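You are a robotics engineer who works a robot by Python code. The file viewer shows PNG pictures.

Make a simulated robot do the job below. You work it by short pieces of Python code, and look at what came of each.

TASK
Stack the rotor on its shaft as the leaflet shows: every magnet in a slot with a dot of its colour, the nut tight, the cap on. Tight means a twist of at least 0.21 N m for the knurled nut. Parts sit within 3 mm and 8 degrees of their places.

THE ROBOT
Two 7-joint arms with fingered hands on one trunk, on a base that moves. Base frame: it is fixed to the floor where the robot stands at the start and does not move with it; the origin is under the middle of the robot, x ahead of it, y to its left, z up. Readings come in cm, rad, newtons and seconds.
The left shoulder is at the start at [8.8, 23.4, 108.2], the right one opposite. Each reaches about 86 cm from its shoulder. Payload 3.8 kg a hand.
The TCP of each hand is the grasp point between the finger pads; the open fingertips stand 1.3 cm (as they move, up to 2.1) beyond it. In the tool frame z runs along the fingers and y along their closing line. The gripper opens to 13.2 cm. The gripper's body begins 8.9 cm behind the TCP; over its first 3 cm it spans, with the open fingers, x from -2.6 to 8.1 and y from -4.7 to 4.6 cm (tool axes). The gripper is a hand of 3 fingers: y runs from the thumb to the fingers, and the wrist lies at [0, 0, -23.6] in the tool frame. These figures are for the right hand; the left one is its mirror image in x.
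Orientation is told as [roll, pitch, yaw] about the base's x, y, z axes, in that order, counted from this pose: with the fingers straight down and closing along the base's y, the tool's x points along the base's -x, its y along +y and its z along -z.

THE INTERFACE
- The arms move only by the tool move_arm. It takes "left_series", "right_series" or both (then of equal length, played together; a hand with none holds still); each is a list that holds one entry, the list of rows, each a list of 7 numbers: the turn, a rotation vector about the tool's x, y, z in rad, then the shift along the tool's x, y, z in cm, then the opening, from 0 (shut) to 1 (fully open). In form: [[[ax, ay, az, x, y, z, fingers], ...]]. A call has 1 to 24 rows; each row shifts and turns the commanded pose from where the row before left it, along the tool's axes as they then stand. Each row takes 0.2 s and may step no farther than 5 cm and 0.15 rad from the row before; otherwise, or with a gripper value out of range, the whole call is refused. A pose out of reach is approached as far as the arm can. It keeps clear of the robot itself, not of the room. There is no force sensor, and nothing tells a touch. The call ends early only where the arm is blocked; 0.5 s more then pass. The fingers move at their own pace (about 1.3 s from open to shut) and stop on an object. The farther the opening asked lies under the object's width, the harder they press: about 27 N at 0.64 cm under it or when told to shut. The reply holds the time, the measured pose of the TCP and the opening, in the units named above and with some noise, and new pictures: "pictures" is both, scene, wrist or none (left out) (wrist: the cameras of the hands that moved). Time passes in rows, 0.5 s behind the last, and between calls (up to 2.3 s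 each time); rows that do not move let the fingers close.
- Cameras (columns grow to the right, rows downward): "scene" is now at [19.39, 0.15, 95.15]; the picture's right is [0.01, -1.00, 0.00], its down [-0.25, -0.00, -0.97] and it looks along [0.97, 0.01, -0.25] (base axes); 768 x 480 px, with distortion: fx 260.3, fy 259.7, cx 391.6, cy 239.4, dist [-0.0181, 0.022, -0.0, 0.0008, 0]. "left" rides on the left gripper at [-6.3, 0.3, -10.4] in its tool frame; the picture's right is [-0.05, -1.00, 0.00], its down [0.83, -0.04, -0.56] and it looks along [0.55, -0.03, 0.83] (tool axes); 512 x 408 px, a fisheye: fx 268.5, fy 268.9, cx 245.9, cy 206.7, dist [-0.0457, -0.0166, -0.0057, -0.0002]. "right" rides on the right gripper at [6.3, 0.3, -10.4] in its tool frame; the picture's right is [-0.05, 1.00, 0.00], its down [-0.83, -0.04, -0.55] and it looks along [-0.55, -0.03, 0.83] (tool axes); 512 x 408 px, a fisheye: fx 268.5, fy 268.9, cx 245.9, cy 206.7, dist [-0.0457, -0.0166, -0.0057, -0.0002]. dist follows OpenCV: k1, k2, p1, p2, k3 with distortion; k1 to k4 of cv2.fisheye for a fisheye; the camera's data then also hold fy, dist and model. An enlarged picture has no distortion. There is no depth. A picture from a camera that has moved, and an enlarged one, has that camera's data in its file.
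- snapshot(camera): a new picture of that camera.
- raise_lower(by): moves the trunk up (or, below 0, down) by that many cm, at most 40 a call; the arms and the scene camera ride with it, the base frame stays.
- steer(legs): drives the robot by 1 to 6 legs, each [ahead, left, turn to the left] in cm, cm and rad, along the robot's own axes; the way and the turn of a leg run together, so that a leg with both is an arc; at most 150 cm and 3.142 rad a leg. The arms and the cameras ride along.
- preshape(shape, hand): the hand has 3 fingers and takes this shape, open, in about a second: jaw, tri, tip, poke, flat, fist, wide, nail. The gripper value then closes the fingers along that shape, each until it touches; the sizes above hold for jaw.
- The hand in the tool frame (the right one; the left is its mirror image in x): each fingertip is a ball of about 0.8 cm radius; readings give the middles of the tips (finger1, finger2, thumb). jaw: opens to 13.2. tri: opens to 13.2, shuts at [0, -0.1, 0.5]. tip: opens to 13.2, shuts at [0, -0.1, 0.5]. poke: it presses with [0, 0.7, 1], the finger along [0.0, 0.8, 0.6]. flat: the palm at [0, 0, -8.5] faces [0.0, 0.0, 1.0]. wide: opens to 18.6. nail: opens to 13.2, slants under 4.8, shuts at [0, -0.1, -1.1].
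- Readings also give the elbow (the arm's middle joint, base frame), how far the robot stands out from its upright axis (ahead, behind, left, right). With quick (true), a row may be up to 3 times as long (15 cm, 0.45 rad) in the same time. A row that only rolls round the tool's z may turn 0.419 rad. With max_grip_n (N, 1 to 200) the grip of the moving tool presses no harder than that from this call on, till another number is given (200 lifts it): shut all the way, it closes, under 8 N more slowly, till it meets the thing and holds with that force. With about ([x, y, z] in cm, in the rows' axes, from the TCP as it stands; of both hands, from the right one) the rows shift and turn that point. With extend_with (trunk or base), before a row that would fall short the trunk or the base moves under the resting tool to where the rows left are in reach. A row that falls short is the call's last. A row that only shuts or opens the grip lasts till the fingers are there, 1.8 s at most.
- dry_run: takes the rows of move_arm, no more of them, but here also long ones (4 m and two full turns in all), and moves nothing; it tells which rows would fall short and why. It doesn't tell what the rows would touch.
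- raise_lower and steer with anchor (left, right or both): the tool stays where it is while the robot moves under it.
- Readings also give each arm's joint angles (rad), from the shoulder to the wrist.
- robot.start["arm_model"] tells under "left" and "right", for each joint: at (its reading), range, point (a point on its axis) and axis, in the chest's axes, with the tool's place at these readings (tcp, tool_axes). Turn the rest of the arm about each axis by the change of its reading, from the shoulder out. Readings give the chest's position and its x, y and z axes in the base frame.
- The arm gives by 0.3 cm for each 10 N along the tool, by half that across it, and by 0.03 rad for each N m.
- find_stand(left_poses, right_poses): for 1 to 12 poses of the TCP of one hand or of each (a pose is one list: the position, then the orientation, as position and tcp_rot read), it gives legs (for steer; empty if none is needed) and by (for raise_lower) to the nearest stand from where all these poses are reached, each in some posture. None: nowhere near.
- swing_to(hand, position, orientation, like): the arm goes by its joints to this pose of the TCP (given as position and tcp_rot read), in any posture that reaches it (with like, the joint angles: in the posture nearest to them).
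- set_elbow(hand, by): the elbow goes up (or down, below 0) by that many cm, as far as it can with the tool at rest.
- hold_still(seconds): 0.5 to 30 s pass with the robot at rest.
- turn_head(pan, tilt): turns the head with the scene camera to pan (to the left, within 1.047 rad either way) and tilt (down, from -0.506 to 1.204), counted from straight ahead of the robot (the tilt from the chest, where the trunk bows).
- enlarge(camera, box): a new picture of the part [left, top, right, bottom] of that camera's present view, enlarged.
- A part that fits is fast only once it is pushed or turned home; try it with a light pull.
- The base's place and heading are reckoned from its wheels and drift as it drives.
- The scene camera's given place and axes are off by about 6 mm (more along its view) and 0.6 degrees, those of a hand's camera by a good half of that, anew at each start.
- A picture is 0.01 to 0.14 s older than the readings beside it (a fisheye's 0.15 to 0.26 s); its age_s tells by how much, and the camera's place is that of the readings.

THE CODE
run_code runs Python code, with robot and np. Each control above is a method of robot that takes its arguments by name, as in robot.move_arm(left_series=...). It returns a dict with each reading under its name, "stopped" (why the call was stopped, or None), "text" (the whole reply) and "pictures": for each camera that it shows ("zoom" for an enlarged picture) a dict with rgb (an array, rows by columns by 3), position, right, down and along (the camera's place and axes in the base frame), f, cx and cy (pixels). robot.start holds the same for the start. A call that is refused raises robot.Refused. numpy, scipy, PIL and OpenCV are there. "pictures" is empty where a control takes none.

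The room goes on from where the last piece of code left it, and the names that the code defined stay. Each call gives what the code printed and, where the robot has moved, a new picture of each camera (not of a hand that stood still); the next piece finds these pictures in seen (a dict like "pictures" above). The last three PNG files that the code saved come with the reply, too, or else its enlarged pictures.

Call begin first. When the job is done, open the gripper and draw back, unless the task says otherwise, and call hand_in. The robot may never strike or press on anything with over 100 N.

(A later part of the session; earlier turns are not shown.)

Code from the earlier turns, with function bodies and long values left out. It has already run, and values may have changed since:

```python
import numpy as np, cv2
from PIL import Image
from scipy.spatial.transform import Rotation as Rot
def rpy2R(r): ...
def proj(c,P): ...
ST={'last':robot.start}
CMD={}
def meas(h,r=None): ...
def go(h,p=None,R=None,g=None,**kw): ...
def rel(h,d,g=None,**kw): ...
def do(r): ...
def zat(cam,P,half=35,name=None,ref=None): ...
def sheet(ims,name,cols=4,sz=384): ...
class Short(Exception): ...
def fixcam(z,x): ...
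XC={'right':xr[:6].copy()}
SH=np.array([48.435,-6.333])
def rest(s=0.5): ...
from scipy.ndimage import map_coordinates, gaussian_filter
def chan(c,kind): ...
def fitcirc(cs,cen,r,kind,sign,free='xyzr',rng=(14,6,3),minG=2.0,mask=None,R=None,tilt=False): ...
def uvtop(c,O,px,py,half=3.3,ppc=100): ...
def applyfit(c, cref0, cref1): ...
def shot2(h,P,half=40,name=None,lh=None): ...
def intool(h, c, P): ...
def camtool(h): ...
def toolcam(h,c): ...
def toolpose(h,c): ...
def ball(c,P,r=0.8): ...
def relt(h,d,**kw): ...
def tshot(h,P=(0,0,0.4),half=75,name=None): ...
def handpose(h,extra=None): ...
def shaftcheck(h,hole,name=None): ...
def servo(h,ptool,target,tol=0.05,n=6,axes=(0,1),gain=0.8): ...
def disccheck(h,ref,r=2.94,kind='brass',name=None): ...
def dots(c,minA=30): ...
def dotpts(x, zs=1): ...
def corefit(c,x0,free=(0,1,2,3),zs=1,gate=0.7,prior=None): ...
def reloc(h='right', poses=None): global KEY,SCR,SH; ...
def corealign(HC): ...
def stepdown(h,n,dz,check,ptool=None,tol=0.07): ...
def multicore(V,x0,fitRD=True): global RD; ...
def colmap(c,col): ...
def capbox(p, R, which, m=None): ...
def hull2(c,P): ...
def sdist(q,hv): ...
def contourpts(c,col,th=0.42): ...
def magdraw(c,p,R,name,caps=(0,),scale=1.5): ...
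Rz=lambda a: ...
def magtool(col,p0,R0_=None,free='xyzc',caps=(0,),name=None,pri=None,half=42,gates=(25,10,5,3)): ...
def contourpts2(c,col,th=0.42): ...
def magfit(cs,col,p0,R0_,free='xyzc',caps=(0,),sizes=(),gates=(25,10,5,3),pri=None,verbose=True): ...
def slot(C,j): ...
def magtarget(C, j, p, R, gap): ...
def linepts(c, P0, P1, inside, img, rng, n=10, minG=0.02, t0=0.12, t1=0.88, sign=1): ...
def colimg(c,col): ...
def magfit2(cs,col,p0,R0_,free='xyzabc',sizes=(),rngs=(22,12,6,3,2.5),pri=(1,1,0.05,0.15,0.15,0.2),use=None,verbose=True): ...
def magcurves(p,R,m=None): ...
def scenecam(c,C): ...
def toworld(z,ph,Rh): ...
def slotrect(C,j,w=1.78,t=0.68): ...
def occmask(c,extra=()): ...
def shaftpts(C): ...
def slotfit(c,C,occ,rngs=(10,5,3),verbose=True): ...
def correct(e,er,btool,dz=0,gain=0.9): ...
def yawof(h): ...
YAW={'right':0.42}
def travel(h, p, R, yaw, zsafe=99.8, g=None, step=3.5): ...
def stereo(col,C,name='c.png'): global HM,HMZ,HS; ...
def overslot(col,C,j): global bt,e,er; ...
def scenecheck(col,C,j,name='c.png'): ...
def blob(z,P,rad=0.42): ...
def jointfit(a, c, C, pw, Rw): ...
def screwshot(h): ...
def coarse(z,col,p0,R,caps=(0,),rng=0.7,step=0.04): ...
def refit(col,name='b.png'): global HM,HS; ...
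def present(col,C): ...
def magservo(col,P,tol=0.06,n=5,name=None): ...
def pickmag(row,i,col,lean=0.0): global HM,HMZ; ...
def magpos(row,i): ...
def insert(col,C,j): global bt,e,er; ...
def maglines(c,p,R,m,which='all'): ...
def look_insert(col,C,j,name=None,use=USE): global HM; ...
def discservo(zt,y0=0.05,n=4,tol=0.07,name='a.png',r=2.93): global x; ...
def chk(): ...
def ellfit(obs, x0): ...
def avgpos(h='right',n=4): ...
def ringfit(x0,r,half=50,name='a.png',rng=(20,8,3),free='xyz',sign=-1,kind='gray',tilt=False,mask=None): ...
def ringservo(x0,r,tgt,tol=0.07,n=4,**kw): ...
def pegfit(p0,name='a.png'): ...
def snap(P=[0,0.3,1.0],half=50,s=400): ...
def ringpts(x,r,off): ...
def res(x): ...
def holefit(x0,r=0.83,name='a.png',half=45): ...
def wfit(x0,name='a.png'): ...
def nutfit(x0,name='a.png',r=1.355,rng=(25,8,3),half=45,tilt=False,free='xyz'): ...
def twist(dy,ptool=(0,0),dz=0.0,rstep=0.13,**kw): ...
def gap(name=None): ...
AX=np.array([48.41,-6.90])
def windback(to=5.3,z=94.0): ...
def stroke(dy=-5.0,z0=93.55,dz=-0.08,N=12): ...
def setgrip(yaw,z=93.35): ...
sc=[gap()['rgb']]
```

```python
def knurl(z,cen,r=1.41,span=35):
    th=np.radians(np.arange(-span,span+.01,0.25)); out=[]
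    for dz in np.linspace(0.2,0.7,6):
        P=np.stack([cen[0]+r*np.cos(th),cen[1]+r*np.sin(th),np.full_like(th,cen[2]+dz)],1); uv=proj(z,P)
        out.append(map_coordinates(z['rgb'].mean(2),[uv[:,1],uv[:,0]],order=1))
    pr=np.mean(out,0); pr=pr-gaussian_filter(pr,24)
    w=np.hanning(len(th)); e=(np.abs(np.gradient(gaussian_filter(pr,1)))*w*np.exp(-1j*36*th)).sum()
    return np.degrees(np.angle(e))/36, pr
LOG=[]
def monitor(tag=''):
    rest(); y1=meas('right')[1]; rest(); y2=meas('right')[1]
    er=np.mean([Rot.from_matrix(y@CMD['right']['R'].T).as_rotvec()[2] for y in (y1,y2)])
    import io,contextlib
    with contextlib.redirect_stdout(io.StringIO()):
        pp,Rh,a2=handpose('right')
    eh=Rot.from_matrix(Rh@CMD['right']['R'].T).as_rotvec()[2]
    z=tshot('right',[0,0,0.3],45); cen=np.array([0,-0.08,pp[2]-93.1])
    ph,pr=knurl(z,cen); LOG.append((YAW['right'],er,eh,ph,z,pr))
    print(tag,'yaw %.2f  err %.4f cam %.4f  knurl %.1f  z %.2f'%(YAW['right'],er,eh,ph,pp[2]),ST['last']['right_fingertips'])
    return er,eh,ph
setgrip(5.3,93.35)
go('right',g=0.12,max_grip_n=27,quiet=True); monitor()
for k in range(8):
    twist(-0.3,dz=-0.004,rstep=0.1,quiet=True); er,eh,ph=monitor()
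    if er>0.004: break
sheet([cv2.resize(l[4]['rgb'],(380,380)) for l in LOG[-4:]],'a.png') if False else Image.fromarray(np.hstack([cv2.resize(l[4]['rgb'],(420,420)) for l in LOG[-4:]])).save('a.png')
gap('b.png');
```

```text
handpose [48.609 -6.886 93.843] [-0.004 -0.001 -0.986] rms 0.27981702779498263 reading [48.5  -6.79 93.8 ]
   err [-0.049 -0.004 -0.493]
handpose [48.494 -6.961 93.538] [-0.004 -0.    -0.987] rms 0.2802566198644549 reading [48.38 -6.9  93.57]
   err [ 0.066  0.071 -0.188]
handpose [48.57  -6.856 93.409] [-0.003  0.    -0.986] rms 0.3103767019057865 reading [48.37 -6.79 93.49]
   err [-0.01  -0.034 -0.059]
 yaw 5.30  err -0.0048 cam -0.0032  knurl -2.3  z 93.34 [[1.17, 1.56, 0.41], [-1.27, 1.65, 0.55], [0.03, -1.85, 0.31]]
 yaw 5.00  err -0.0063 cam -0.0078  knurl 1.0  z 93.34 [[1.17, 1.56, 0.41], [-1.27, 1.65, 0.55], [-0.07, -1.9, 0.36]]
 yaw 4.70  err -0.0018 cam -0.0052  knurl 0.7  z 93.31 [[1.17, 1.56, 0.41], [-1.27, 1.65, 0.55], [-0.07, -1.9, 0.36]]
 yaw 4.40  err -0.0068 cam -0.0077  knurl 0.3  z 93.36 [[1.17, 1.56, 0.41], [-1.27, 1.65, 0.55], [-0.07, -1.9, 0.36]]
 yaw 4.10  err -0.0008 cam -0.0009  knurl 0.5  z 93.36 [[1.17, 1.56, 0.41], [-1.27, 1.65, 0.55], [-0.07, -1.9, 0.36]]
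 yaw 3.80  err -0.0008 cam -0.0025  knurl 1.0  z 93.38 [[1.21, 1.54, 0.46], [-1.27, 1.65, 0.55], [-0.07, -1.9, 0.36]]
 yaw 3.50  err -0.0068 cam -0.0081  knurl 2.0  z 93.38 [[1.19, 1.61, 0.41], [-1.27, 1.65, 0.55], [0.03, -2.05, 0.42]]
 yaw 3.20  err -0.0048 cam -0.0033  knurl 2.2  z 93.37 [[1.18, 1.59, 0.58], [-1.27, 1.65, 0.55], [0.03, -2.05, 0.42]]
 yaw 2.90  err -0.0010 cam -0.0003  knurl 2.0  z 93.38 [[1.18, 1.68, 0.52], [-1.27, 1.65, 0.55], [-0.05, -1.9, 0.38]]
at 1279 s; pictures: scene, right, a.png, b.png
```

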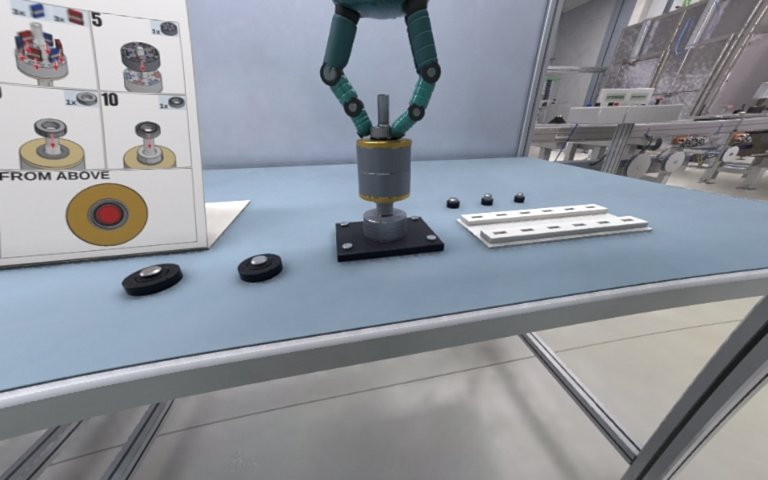

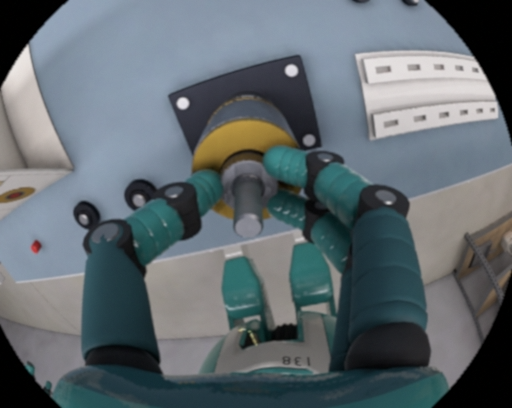

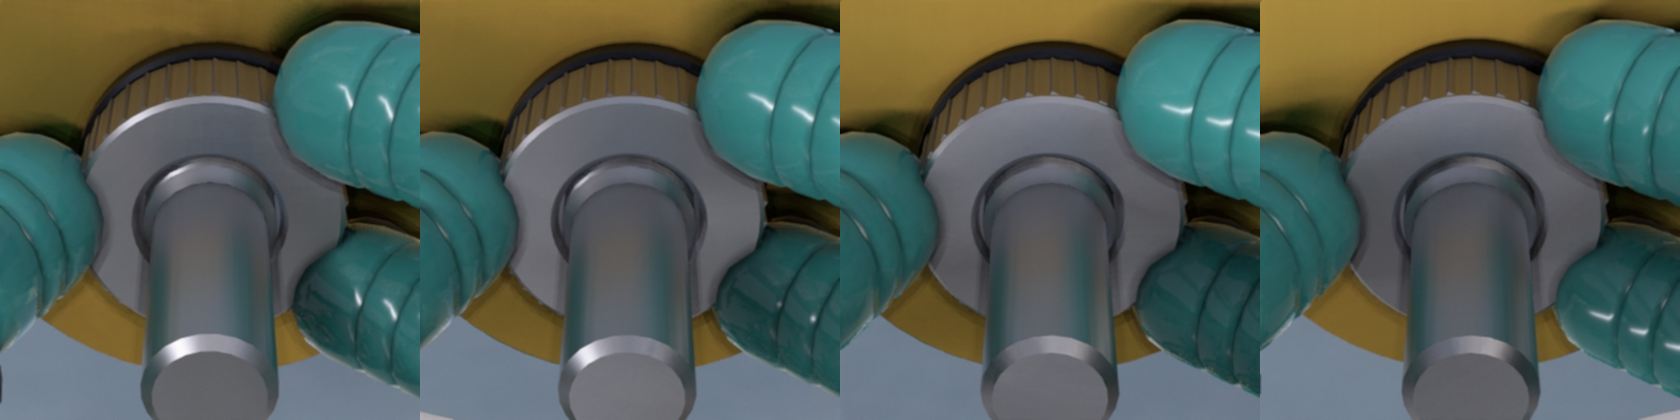

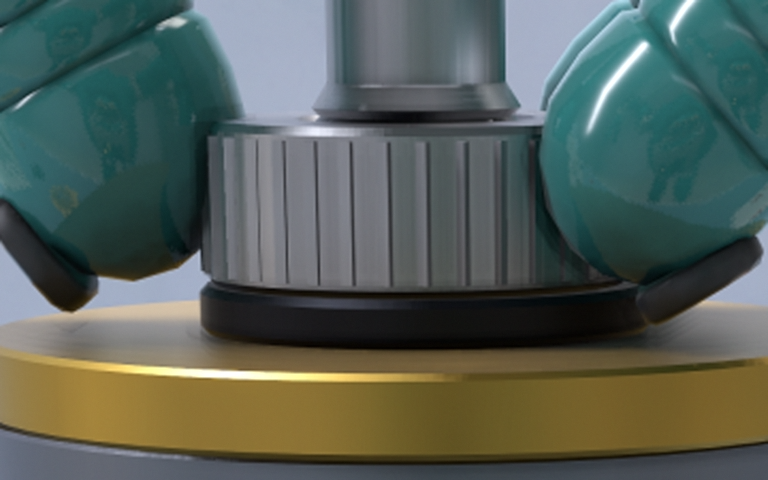

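```python
def wrap10(a): return (a+5)%10-5
ph0=LOG[-1][3]
for k in range(12):
    twist(-0.12,dz=-0.002,rstep=0.06,quiet=True); er,eh,ph=monitor()
    if er>0.004 or abs(wrap10(ph-ph0))>1.8: break
    ph0=ph
Image.fromarray(np.hstack([cv2.resize(l[4]['rgb'],(420,420)) for l in LOG[-4:]])).save('a.png')
gap('b.png');
```

```text
yaw 2.78  err -0.0020 cam 0.0001  knurl 2.2  z 93.38 [[1.18, 1.68, 0.52], [-1.27, 1.65, 0.55], [0.0, -2.0, 0.42]]
 yaw 2.66  err -0.0020 cam -0.0006  knurl 2.0  z 93.35 [[1.19, 1.63, 0.33], [-1.27, 1.65, 0.55], [-0.03, -1.86, 0.44]]
 yaw 2.54  err -0.0010 cam 0.0011  knurl 2.3  z 93.37 [[1.17, 1.42, 0.41], [-1.27, 1.65, 0.55], [-0.03, -1.86, 0.44]]
 yaw 2.42  err 0.0005 cam 0.0004  knurl 3.2  z 93.37 [[1.17, 1.42, 0.41], [-1.27, 1.65, 0.55], [-0.03, -1.86, 0.44]]
 yaw 2.30  err -0.0020 cam -0.0019  knurl 2.6  z 93.36 [[1.17, 1.42, 0.41], [-1.27, 1.65, 0.55], [-0.03, -1.86, 0.44]]
 yaw 2.18  err 0.0000 cam 0.0003  knurl 2.4  z 93.34 [[1.17, 1.42, 0.41], [-1.27, 1.65, 0.55], [-0.03, -1.86, 0.44]]
 yaw 2.06  err -0.0010 cam -0.0037  knurl 2.5  z 93.36 [[1.17, 1.42, 0.41], [-1.27, 1.65, 0.55], [-0.03, -1.86, 0.44]]
 yaw 1.94  err 0.0000 cam -0.0022  knurl 2.6  z 93.39 [[1.17, 1.42, 0.41], [-1.27, 1.65, 0.55], [-0.03, -1.86, 0.44]]
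 yaw 1.82  err -0.0060 cam -0.0051  knurl 3.4  z 93.36 [[1.17, 1.42, 0.41], [-1.27, 1.65, 0.55], [-0.03, -1.86, 0.44]]
 yaw 1.70  err -0.0010 cam -0.0001  knurl 3.3  z 93.36 [[1.17, 1.42, 0.41], [-1.27, 1.65, 0.55], [-0.03, -1.86, 0.44]]
 yaw 1.58  err -0.0020 cam -0.0037  knurl 3.7  z 93.35 [[1.17, 1.42, 0.41], [-1.27, 1.65, 0.55], [-0.03, -1.86, 0.44]]
 yaw 1.46  err 0.0030 cam 0.0014  knurl 4.3  z 93.33 [[1.17, 1.42, 0.41], [-1.27, 1.65, 0.55], [-0.03, -1.86, 0.44]]
at 1300 s; pictures: scene, right, a.png, b.png
```

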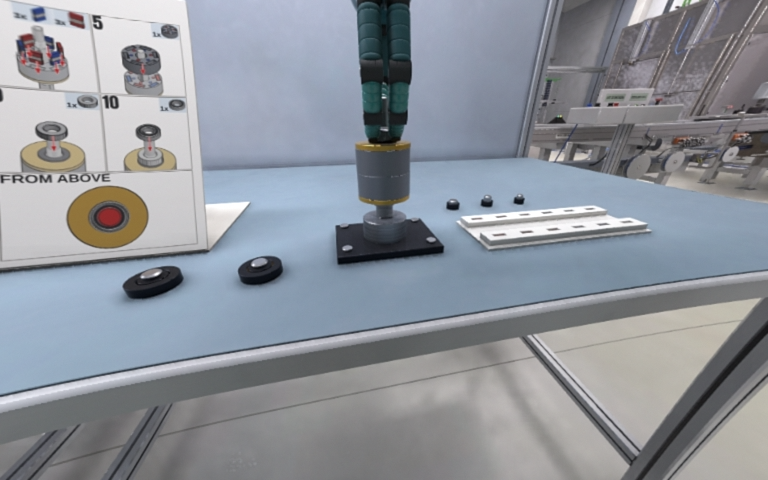

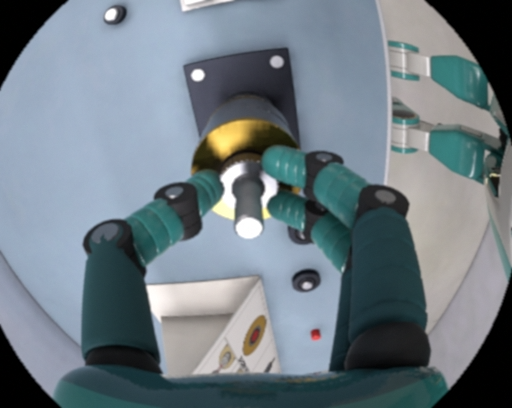

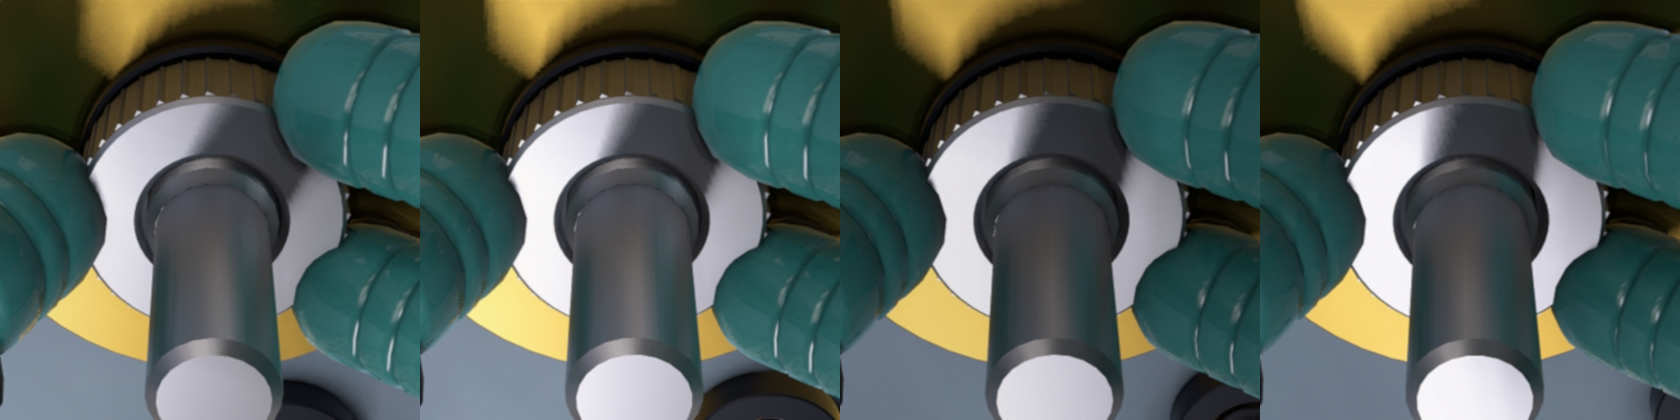

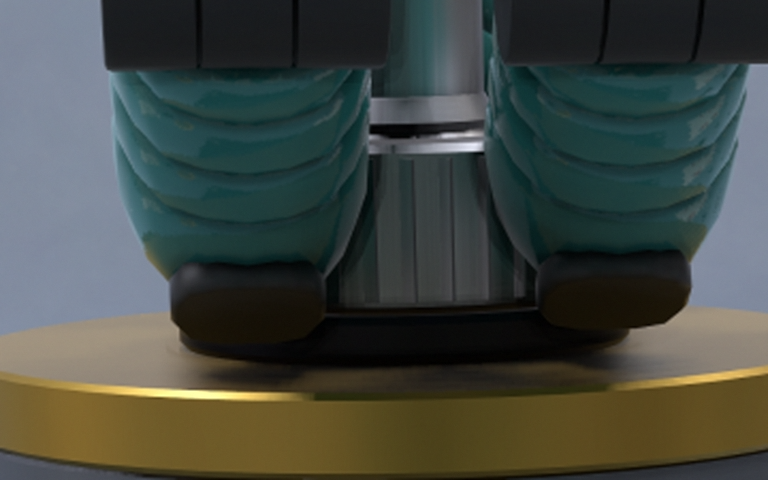

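```python
ph0=LOG[-1][3]
for k in range(9):
    twist(-0.12,dz=-0.002,rstep=0.06,quiet=True); er,eh,ph=monitor()
    if er>0.012 or abs(wrap10(ph-ph0))>2.2: break
    ph0=ph
Image.fromarray(np.hstack([cv2.resize(l[4]['rgb'],(420,420)) for l in LOG[-4:]])).save('a.png')
gap('b.png');
```

```text
yaw 1.34  err -0.0000 cam 0.0003  knurl 4.5  z 93.35 [[1.17, 1.42, 0.41], [-1.27, 1.65, 0.55], [-0.03, -1.86, 0.44]]
 yaw 1.22  err 0.0010 cam -0.0000  knurl -4.8  z 93.37 [[1.17, 1.42, 0.41], [-1.27, 1.65, 0.55], [-0.03, -1.86, 0.44]]
 yaw 1.10  err 0.0020 cam 0.0002  knurl -4.2  z 93.37 [[1.17, 1.42, 0.41], [-1.27, 1.65, 0.55], [-0.03, -1.86, 0.44]]
 yaw 0.98  err 0.0010 cam 0.0032  knurl -3.5  z 93.36 [[1.17, 1.42, 0.41], [-1.27, 1.65, 0.55], [-0.03, -1.86, 0.44]]
 yaw 0.86  err -0.0040 cam -0.0028  knurl 5.0  z 93.38 [[1.17, 1.42, 0.41], [-1.27, 1.65, 0.55], [-0.03, -1.86, 0.44]]
 yaw 0.74  err -0.0030 cam -0.0036  knurl -4.1  z 93.38 [[1.17, 1.42, 0.41], [-1.27, 1.65, 0.55], [-0.03, -1.86, 0.44]]
 yaw 0.62  err -0.0020 cam -0.0010  knurl -4.5  z 93.37 [[1.17, 1.42, 0.41], [-1.27, 1.65, 0.55], [-0.03, -1.86, 0.44]]
 yaw 0.50  err -0.0020 cam -0.0023  knurl -1.9  z 93.38 [[1.17, 1.42, 0.41], [-1.27, 1.65, 0.55], [-0.03, -1.86, 0.44]]
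at 1314 s; pictures: scene, right, a.png, b.png
```

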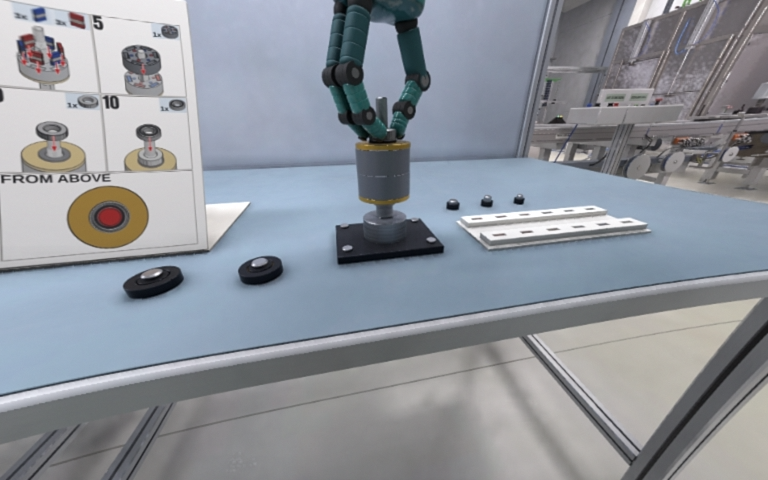

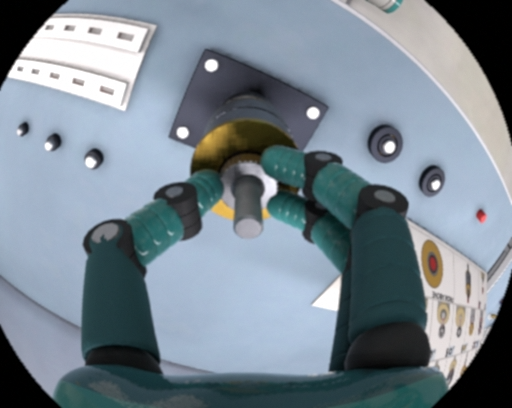

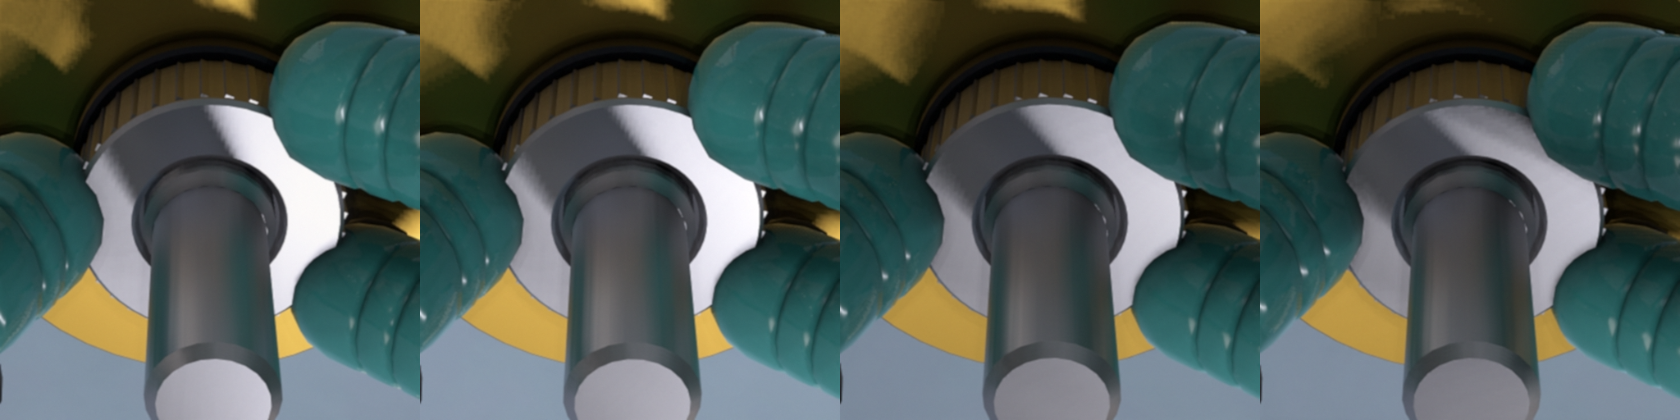

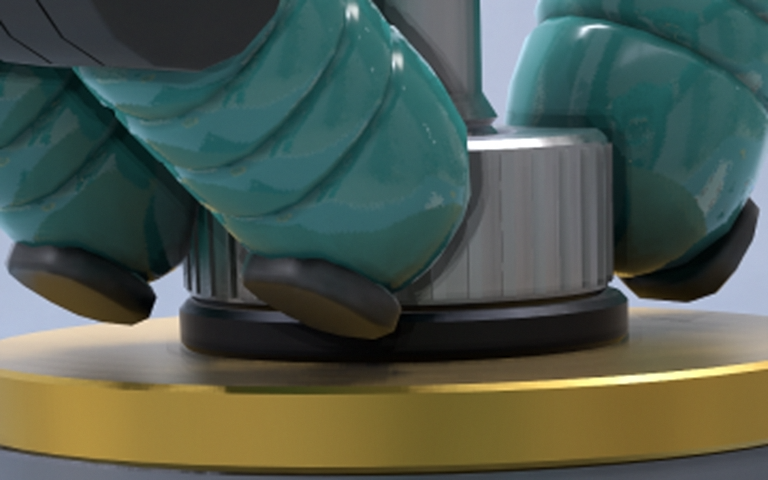

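```python
go('right',g=0.3,quiet=True); monitor('open')
setgrip(5.3,93.33)
c=gap('b.png'); monitor('open')
go('right',g=0.12,max_grip_n=27,quiet=True); monitor()
ph0=LOG[-1][3]
for k in range(10):
    twist(-0.12,dz=-0.002,rstep=0.06,quiet=True); er,eh,ph=monitor()
    if er>0.010 or abs(wrap10(ph-ph0))>2.6: break
    ph0=ph
Image.fromarray(np.hstack([cv2.resize(l[4]['rgb'],(420,420)) for l in LOG[-4:]])).save('a.png')
```

```text
open yaw 0.50  err -0.0060 cam -0.0058  knurl 3.7  z 93.37 [[1.2, 2.83, 0.51], [-1.21, 2.71, 0.48], [0.05, -2.84, 0.38]]
handpose [48.623 -6.934 93.926] [-0.004  0.001 -0.989] rms 0.23982237955134045 reading [48.46 -6.86 94.01]
   err [-0.063  0.044 -0.596]
handpose [48.619 -6.917 93.529] [-0.004  0.    -0.99 ] rms 0.2208588821809081 reading [48.35 -6.85 93.65]
   err [-0.059  0.027 -0.199]
handpose [48.626 -6.95  93.382] [-0.002  0.002 -0.989] rms 0.2731051842659552 reading [48.44 -6.79 93.27]
   err [-0.066  0.06  -0.052]
handpose [48.517 -6.842 93.323] [-0.003 -0.001 -0.989] rms 0.28494417608488737 reading [48.49 -6.61 93.19]
   err [ 0.043 -0.048  0.007]
open yaw 5.30  err -0.0058 cam -0.0061  knurl -3.4  z 93.33 [[1.2, 2.83, 0.51], [-1.21, 2.71, 0.48], [0.05, -2.84, 0.38]]
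 yaw 5.30  err -0.0058 cam -0.0058  knurl -1.2  z 93.27 [[1.21, 1.78, 0.45], [-1.14, 1.81, 0.44], [0.02, -1.75, 0.23]]
 yaw 5.18  err 0.0022 cam 0.0008  knurl 2.5  z 93.25 [[1.15, 1.58, 0.41], [-1.14, 1.81, 0.44], [0.02, -1.8, 0.23]]
at 1330 s; pictures: scene, right, b.png, a.png
```

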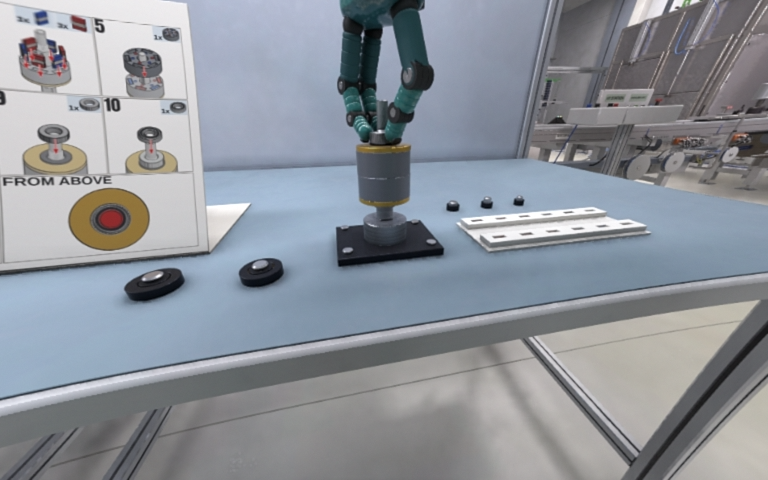

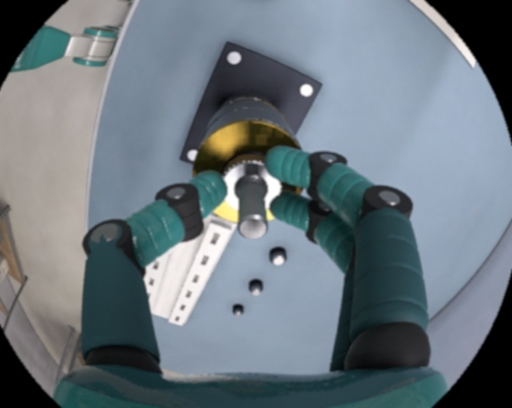

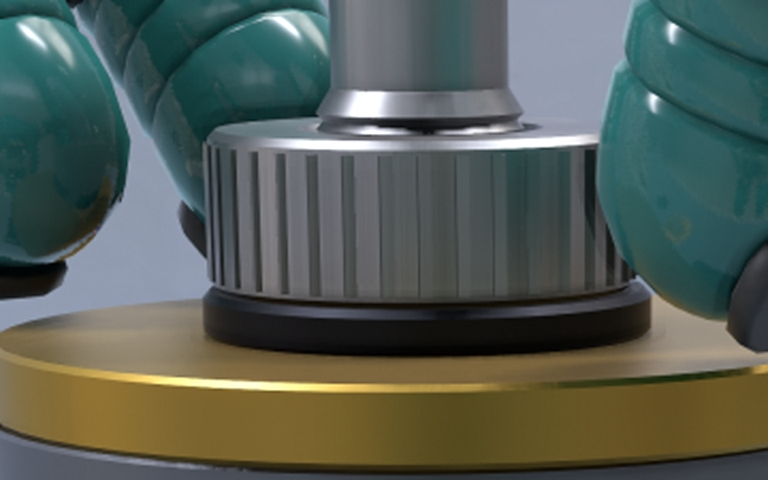

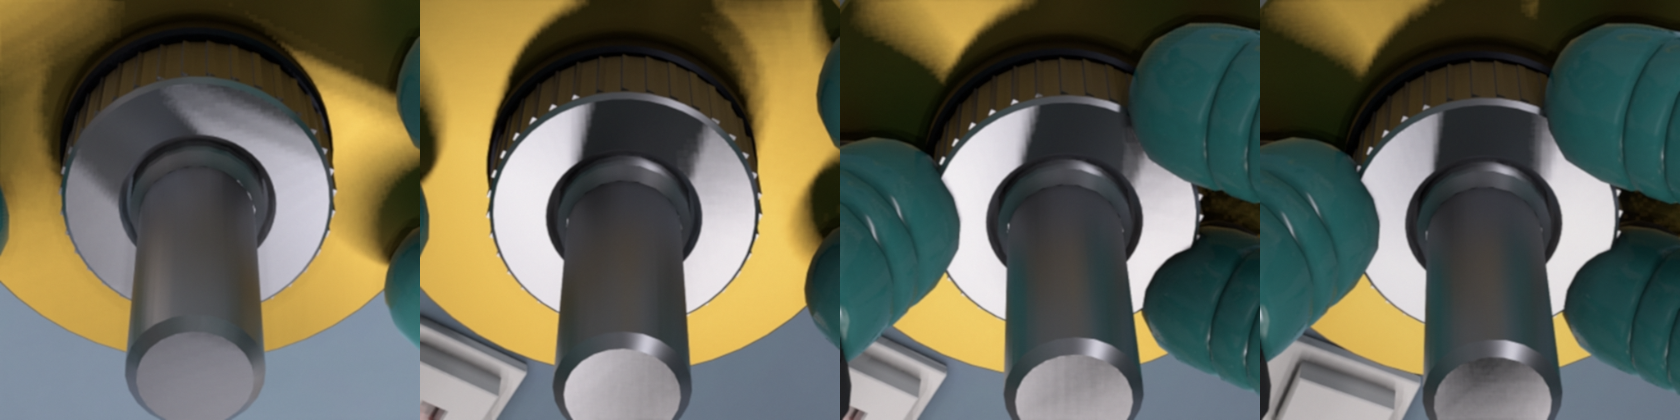

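```python
ph0=LOG[-1][3]
for k in range(12):
    twist(-0.12,dz=-0.001,rstep=0.06,quiet=True); er,eh,ph=monitor()
    if er>0.012 or abs(wrap10(ph-ph0))>2.6: break
    ph0=ph
Image.fromarray(np.hstack([cv2.resize(l[4]['rgb'],(420,420)) for l in LOG[-4:]])).save('a.png')
gap('b.png');
```

```text
yaw 5.06  err 0.0002 cam -0.0019  knurl 3.5  z 93.29 [[1.15, 1.58, 0.41], [-1.14, 1.81, 0.44], [0.02, -1.8, 0.23]]
 yaw 4.94  err -0.0038 cam -0.0065  knurl -2.1  z 93.32 [[1.18, 1.5, 0.27], [-1.14, 1.81, 0.44], [0.02, -1.8, 0.23]]
at 1333 s; pictures: scene, right, a.png, b.png
```

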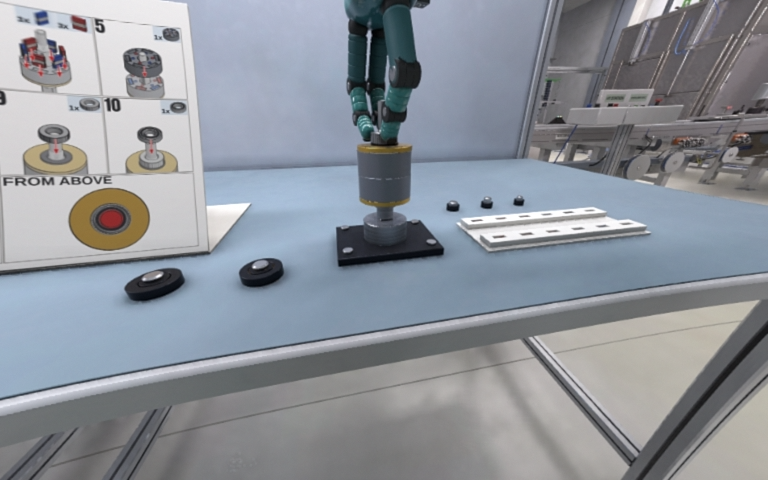

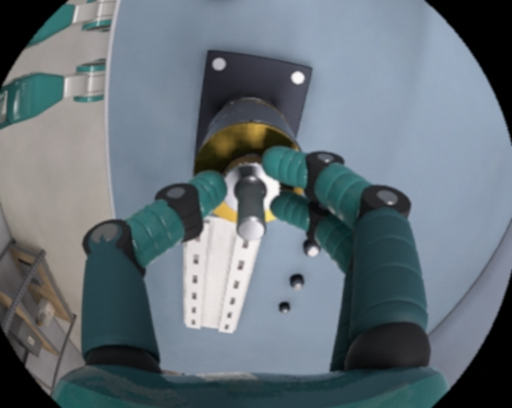

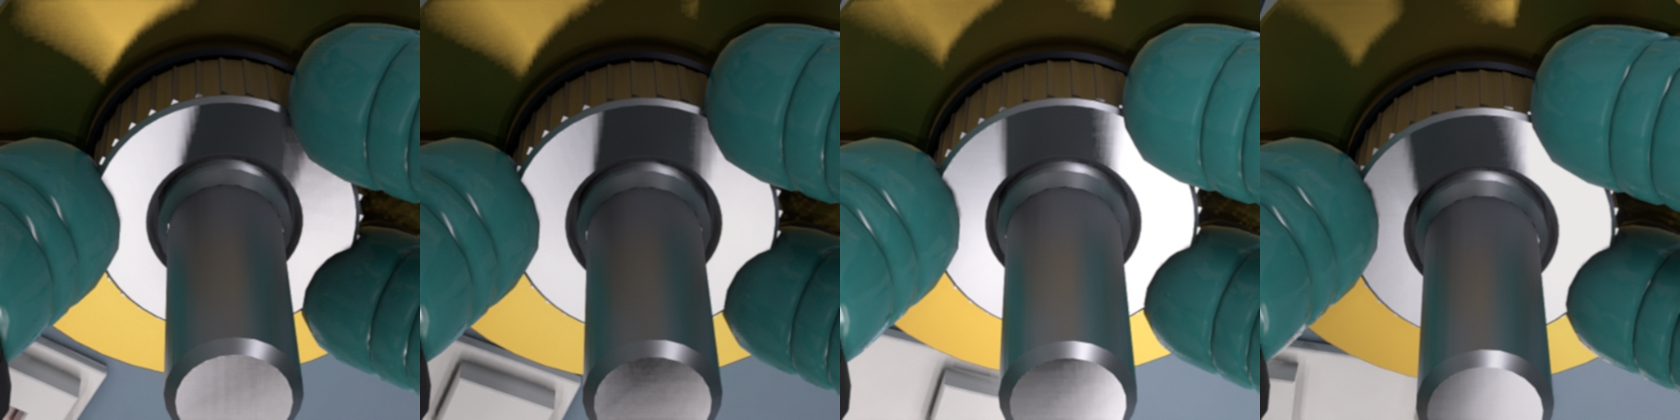

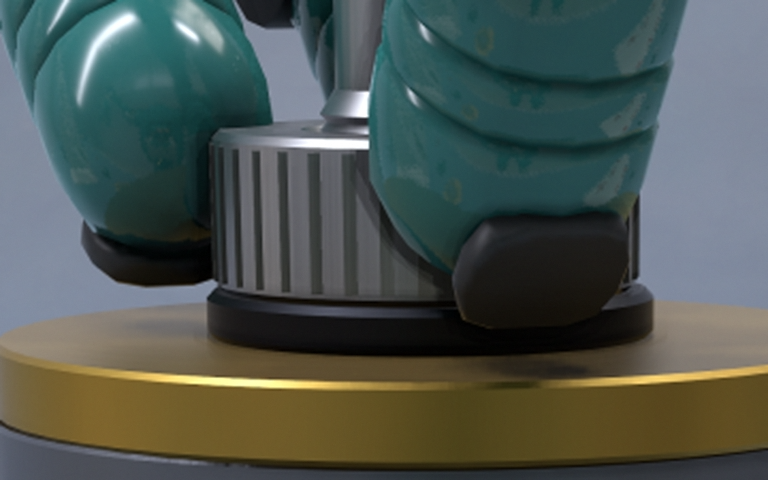

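```python
go('right',g=0.3,quiet=True); monitor('open')
twist(3.6-YAW['right'],quiet=True); rest()
servo('right',[0,-0.02,0],[48.56,-6.89,93.3],tol=0.06,n=4,axes=(0,1,2),gain=0.7)
def sphase(name=None):
    c=zat('scene',np.r_[SH,92.6],14); g=c['rgb'].astype(float); 
    v0=int(proj(fixcam(c,XC['scene']),np.r_[SH,92.6])[0][1])
    return c
c=gap('b.png')
g=c['rgb'].astype(float)
import matplotlib
```

```text
open yaw 4.94  err -0.0058 cam -0.0084  knurl -4.7  z 93.30 [[1.19, 2.66, 0.51], [-1.23, 2.67, 0.48], [0.01, -2.9, 0.38]]
handpose [48.392 -6.892 93.367] [-0.001 -0.001 -2.689] rms 0.22442657635964405 reading [48.32 -6.75 93.38]
   err [ 0.176 -0.016 -0.067]
handpose [48.503 -6.906 93.263] [-0.001 -0.002 -2.687] rms 0.2211699712002439 reading [48.42 -6.71 93.21]
   err [ 0.066 -0.002  0.037]
handpose [48.605 -6.915 93.37 ] [-0.001 -0.002 -2.687] rms 0.23278071528224856 reading [48.58 -6.81 93.41]
   err [-0.036  0.007 -0.07 ]
handpose [48.614 -6.813 93.277] [-0.001 -0.002 -2.687] rms 0.24040325224199835 reading [48.51 -6.69 93.33]
   err [-0.046 -0.095  0.023]
Traceback (most recent call last):
  File "code175", line 11, in <module>
    import matplotlib
ModuleNotFoundError: No module named 'matplotlib'
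at 1342 s; pictures: scene, right, b.png
```

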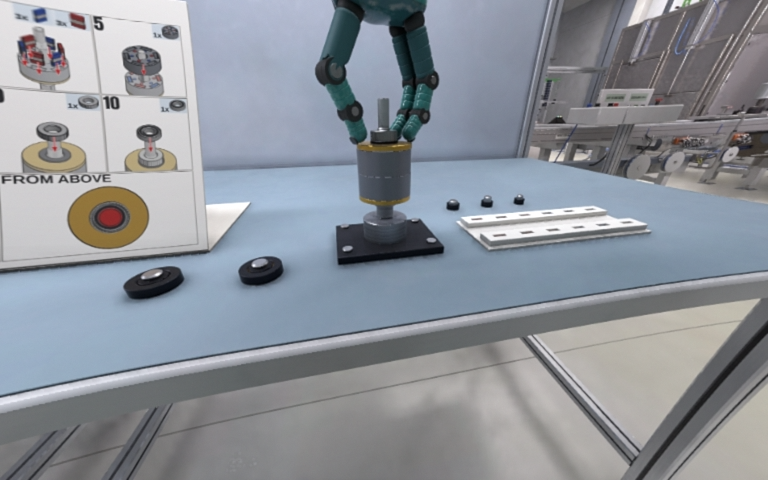

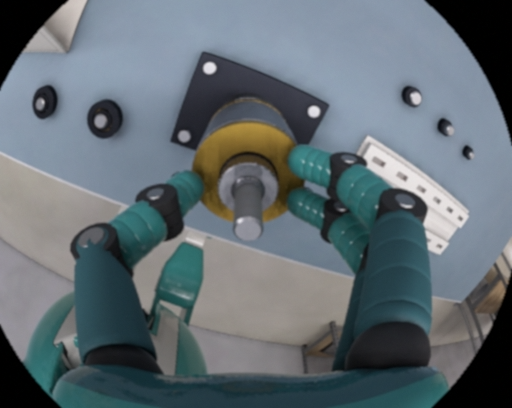

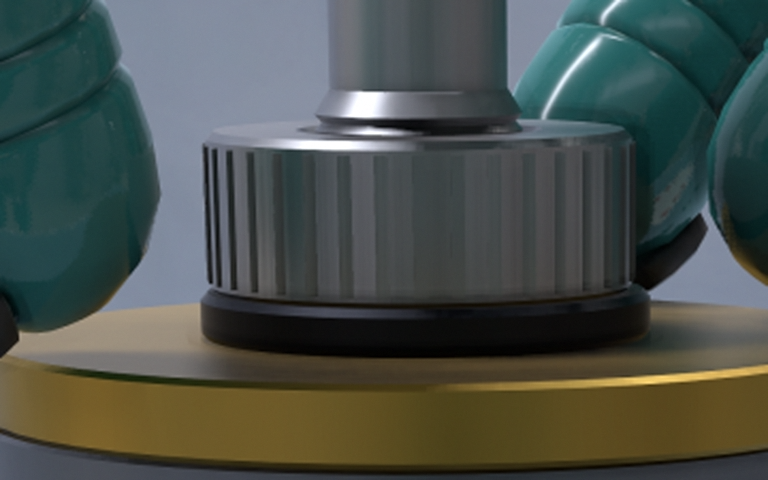

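```python
STR=[]
def strip(tag=''):
    rest(); y1=meas('right')[1]
    er=Rot.from_matrix(y1@CMD['right']['R'].T).as_rotvec()[2]
    c=gap(); g=c['rgb'].astype(float).mean(2)
    row=gaussian_filter(g[20:70].mean(0),1); d=np.abs(np.gradient(row)); l=300+d[300:370].argmax(); r_=470+d[470:545].argmax(); cx=(l+r_)/2
    band=c['rgb'][190:250].astype(float).mean(0); band=np.stack([np.interp(np.arange(-240,240,0.5)+cx,np.arange(768),band[:,k]) for k in range(3)],1)
    band=np.clip((band-gaussian_filter(band,(30,0)))*7+128,0,255).astype(np.uint8)
    im=np.repeat(band[None],26,0).copy(); cv2.putText(im,'%.2f %.4f'%(YAW['right'],er),(2,18),0,0.5,(255,255,0),1); STR.append(im)
    print(tag,'yaw %.2f err %.4f cx %.1f w %d'%(YAW['right'],er,cx,r_-l),ST['last']['right_width'],ST['last']['right_fingertips'])
strip('open')
go('right',g=0.0,max_grip_n=200,quiet=True); rest(); strip('shut')
for k in range(14):
    twist(-0.05,rstep=0.05,quiet=True); strip()
Image.fromarray(np.vstack(STR)).save('a.png'); tshot('right',[0,0,0.3],55,'c.png'); gap('b.png');
```

```text
open yaw 3.60 err -0.0048 cx 417.5 w 179 3.93 [[1.19, 2.66, 0.51], [-1.23, 2.67, 0.48], [0.01, -2.9, 0.38]]
shut yaw 3.60 err -0.0048 cx 429.0 w 192 1.98 [[1.21, 1.36, 0.46], [-1.2, 1.81, 0.51], [0.0, -1.92, 0.38]]
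 yaw 3.55 err -0.0028 cx 430.0 w 192 1.98 [[1.21, 1.36, 0.46], [-1.21, 1.7, 0.4], [0.0, -1.92, 0.38]]
 yaw 3.50 err 0.0012 cx 421.5 w 179 1.97 [[1.21, 1.36, 0.46], [-1.21, 1.7, 0.4], [0.0, -1.92, 0.38]]
 yaw 3.45 err -0.0038 cx 420.5 w 179 1.97 [[1.21, 1.36, 0.46], [-1.21, 1.7, 0.4], [0.0, -1.92, 0.38]]
 yaw 3.40 err -0.0008 cx 423.5 w 179 1.92 [[1.15, 1.3, 0.56], [-1.19, 1.76, 0.52], [0.0, -1.92, 0.38]]
 yaw 3.35 err 0.0022 cx 432.5 w 179 1.95 [[1.18, 1.22, 0.41], [-1.19, 1.76, 0.52], [-0.01, -1.92, 0.34]]
 yaw 3.30 err 0.0022 cx 428.0 w 180 1.96 [[1.18, 1.22, 0.41], [-1.19, 1.76, 0.52], [-0.01, -1.92, 0.34]]
 yaw 3.25 err -0.0048 cx 448.5 w 177 1.87 [[1.21, 1.04, 0.37], [-1.19, 1.76, 0.52], [0.06, -1.83, 0.21]]
 yaw 3.20 err -0.0048 cx 432.0 w 172 1.87 [[1.21, 1.04, 0.37], [-1.19, 1.76, 0.52], [0.06, -1.83, 0.21]]
 yaw 3.15 err -0.0048 cx 440.0 w 186 1.84 [[1.23, 0.93, 0.44], [-1.14, 1.83, 0.51], [0.06, -1.83, 0.21]]
 yaw 3.10 err -0.0030 cx 431.5 w 195 1.75 [[1.23, 0.65, 0.38], [-1.14, 1.83, 0.51], [0.06, -1.83, 0.21]]
 yaw 3.05 err -0.0010 cx 423.0 w 182 1.78 [[1.23, 0.65, 0.38], [-1.22, 1.91, 0.38], [0.06, -1.83, 0.21]]
 yaw 3.00 err -0.0020 cx 423.0 w 182 1.77 [[1.21, 0.56, 0.37], [-1.22, 1.91, 0.38], [0.06, -1.7, 0.36]]
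 yaw 2.95 err -0.0030 cx 422.0 w 182 1.72 [[1.21, 0.56, 0.37], [-1.17, 1.89, 0.47], [0.06, -1.7, 0.36]]
 yaw 2.90 err -0.0020 cx 416.0 w 176 1.7 [[1.21, 0.56, 0.37], [-1.19, 1.86, 0.41], [0.06, -1.7, 0.36]]
at 1360 s; pictures: scene, right, a.png, c.png, b.png
```

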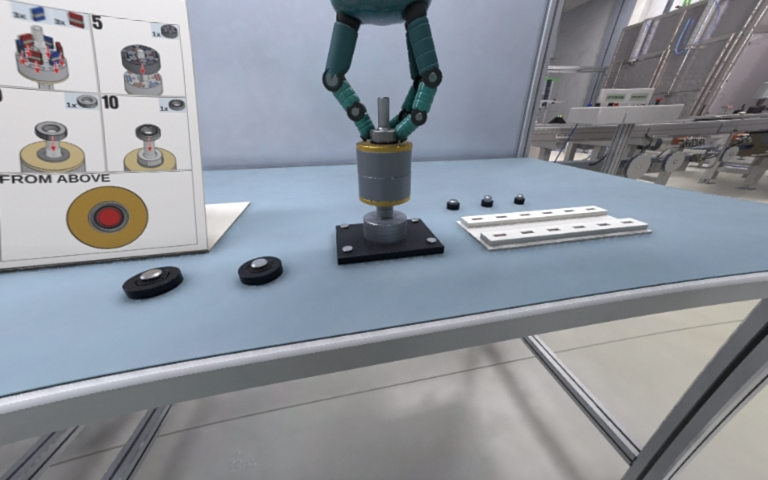

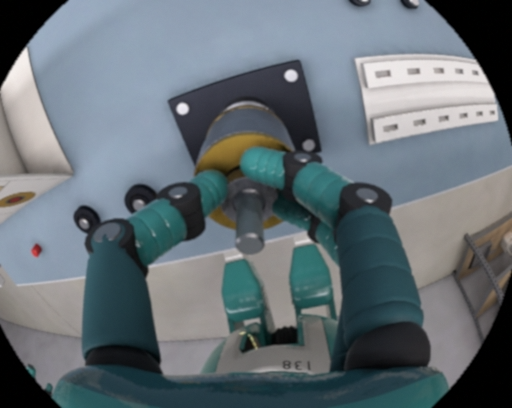

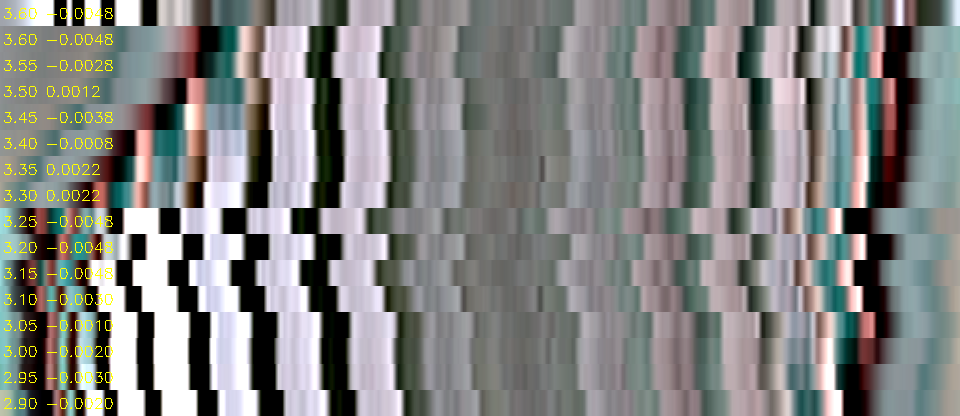

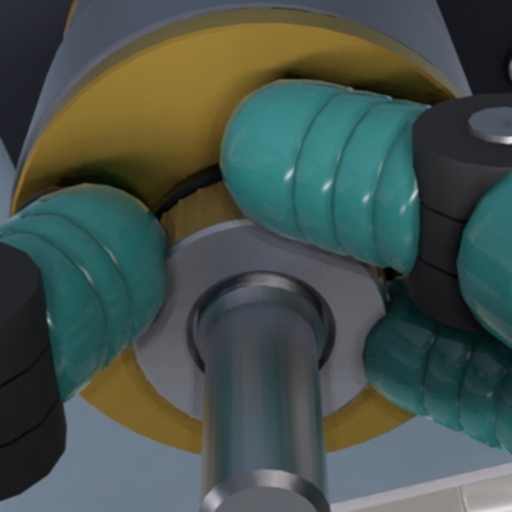

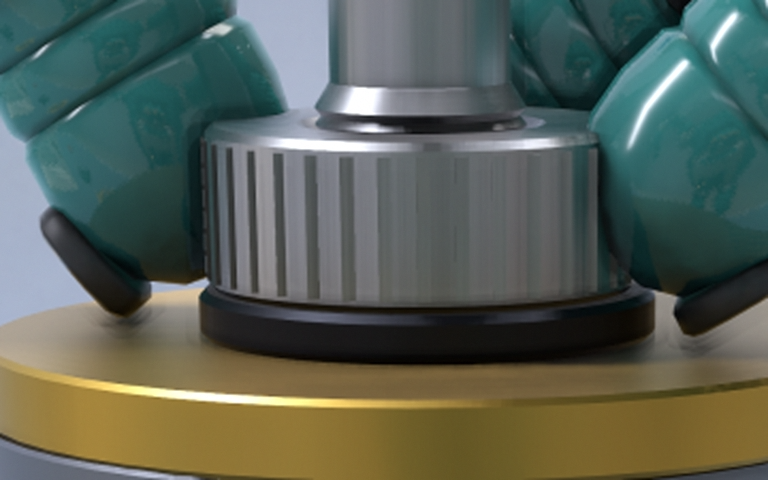

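```python
go('right',g=0.16,quiet=True); go('right',g=0.32,quiet=True); rest(1.0); strip('open')
rel('right',[0,0,1.0],quiet=True); rest()
gap('b.png'); c=shot2('scene',np.r_[SH,88.5],75,'c.png'); z=shot2('right',np.r_[SH,91.8],60,'a.png')
D3=fitcirc([z],[48.5,-6.9,91.78],2.93,'brass',1,free='xyz',rng=(10,5,3),tilt=True)
```

```text
open yaw 2.90 err -0.0020 cx 415.5 w 179 4.38 [[1.24, 3.02, 0.47], [-1.2, 2.92, 0.55], [0.04, -3.05, 0.38]]
scene fit [ 0.04  -0.038 -0.081  0.001  0.002 -0.001] 0.03882195348908506
right fit [ 0.139 -0.009  0.029  0.     0.002  0.001] 0.10649916736216422
circle [48.559 -6.897 91.853  2.93  -0.005 -0.001] n [97] med 0.23
at 1364 s; pictures: scene, right, b.png, c.png, a.png
```

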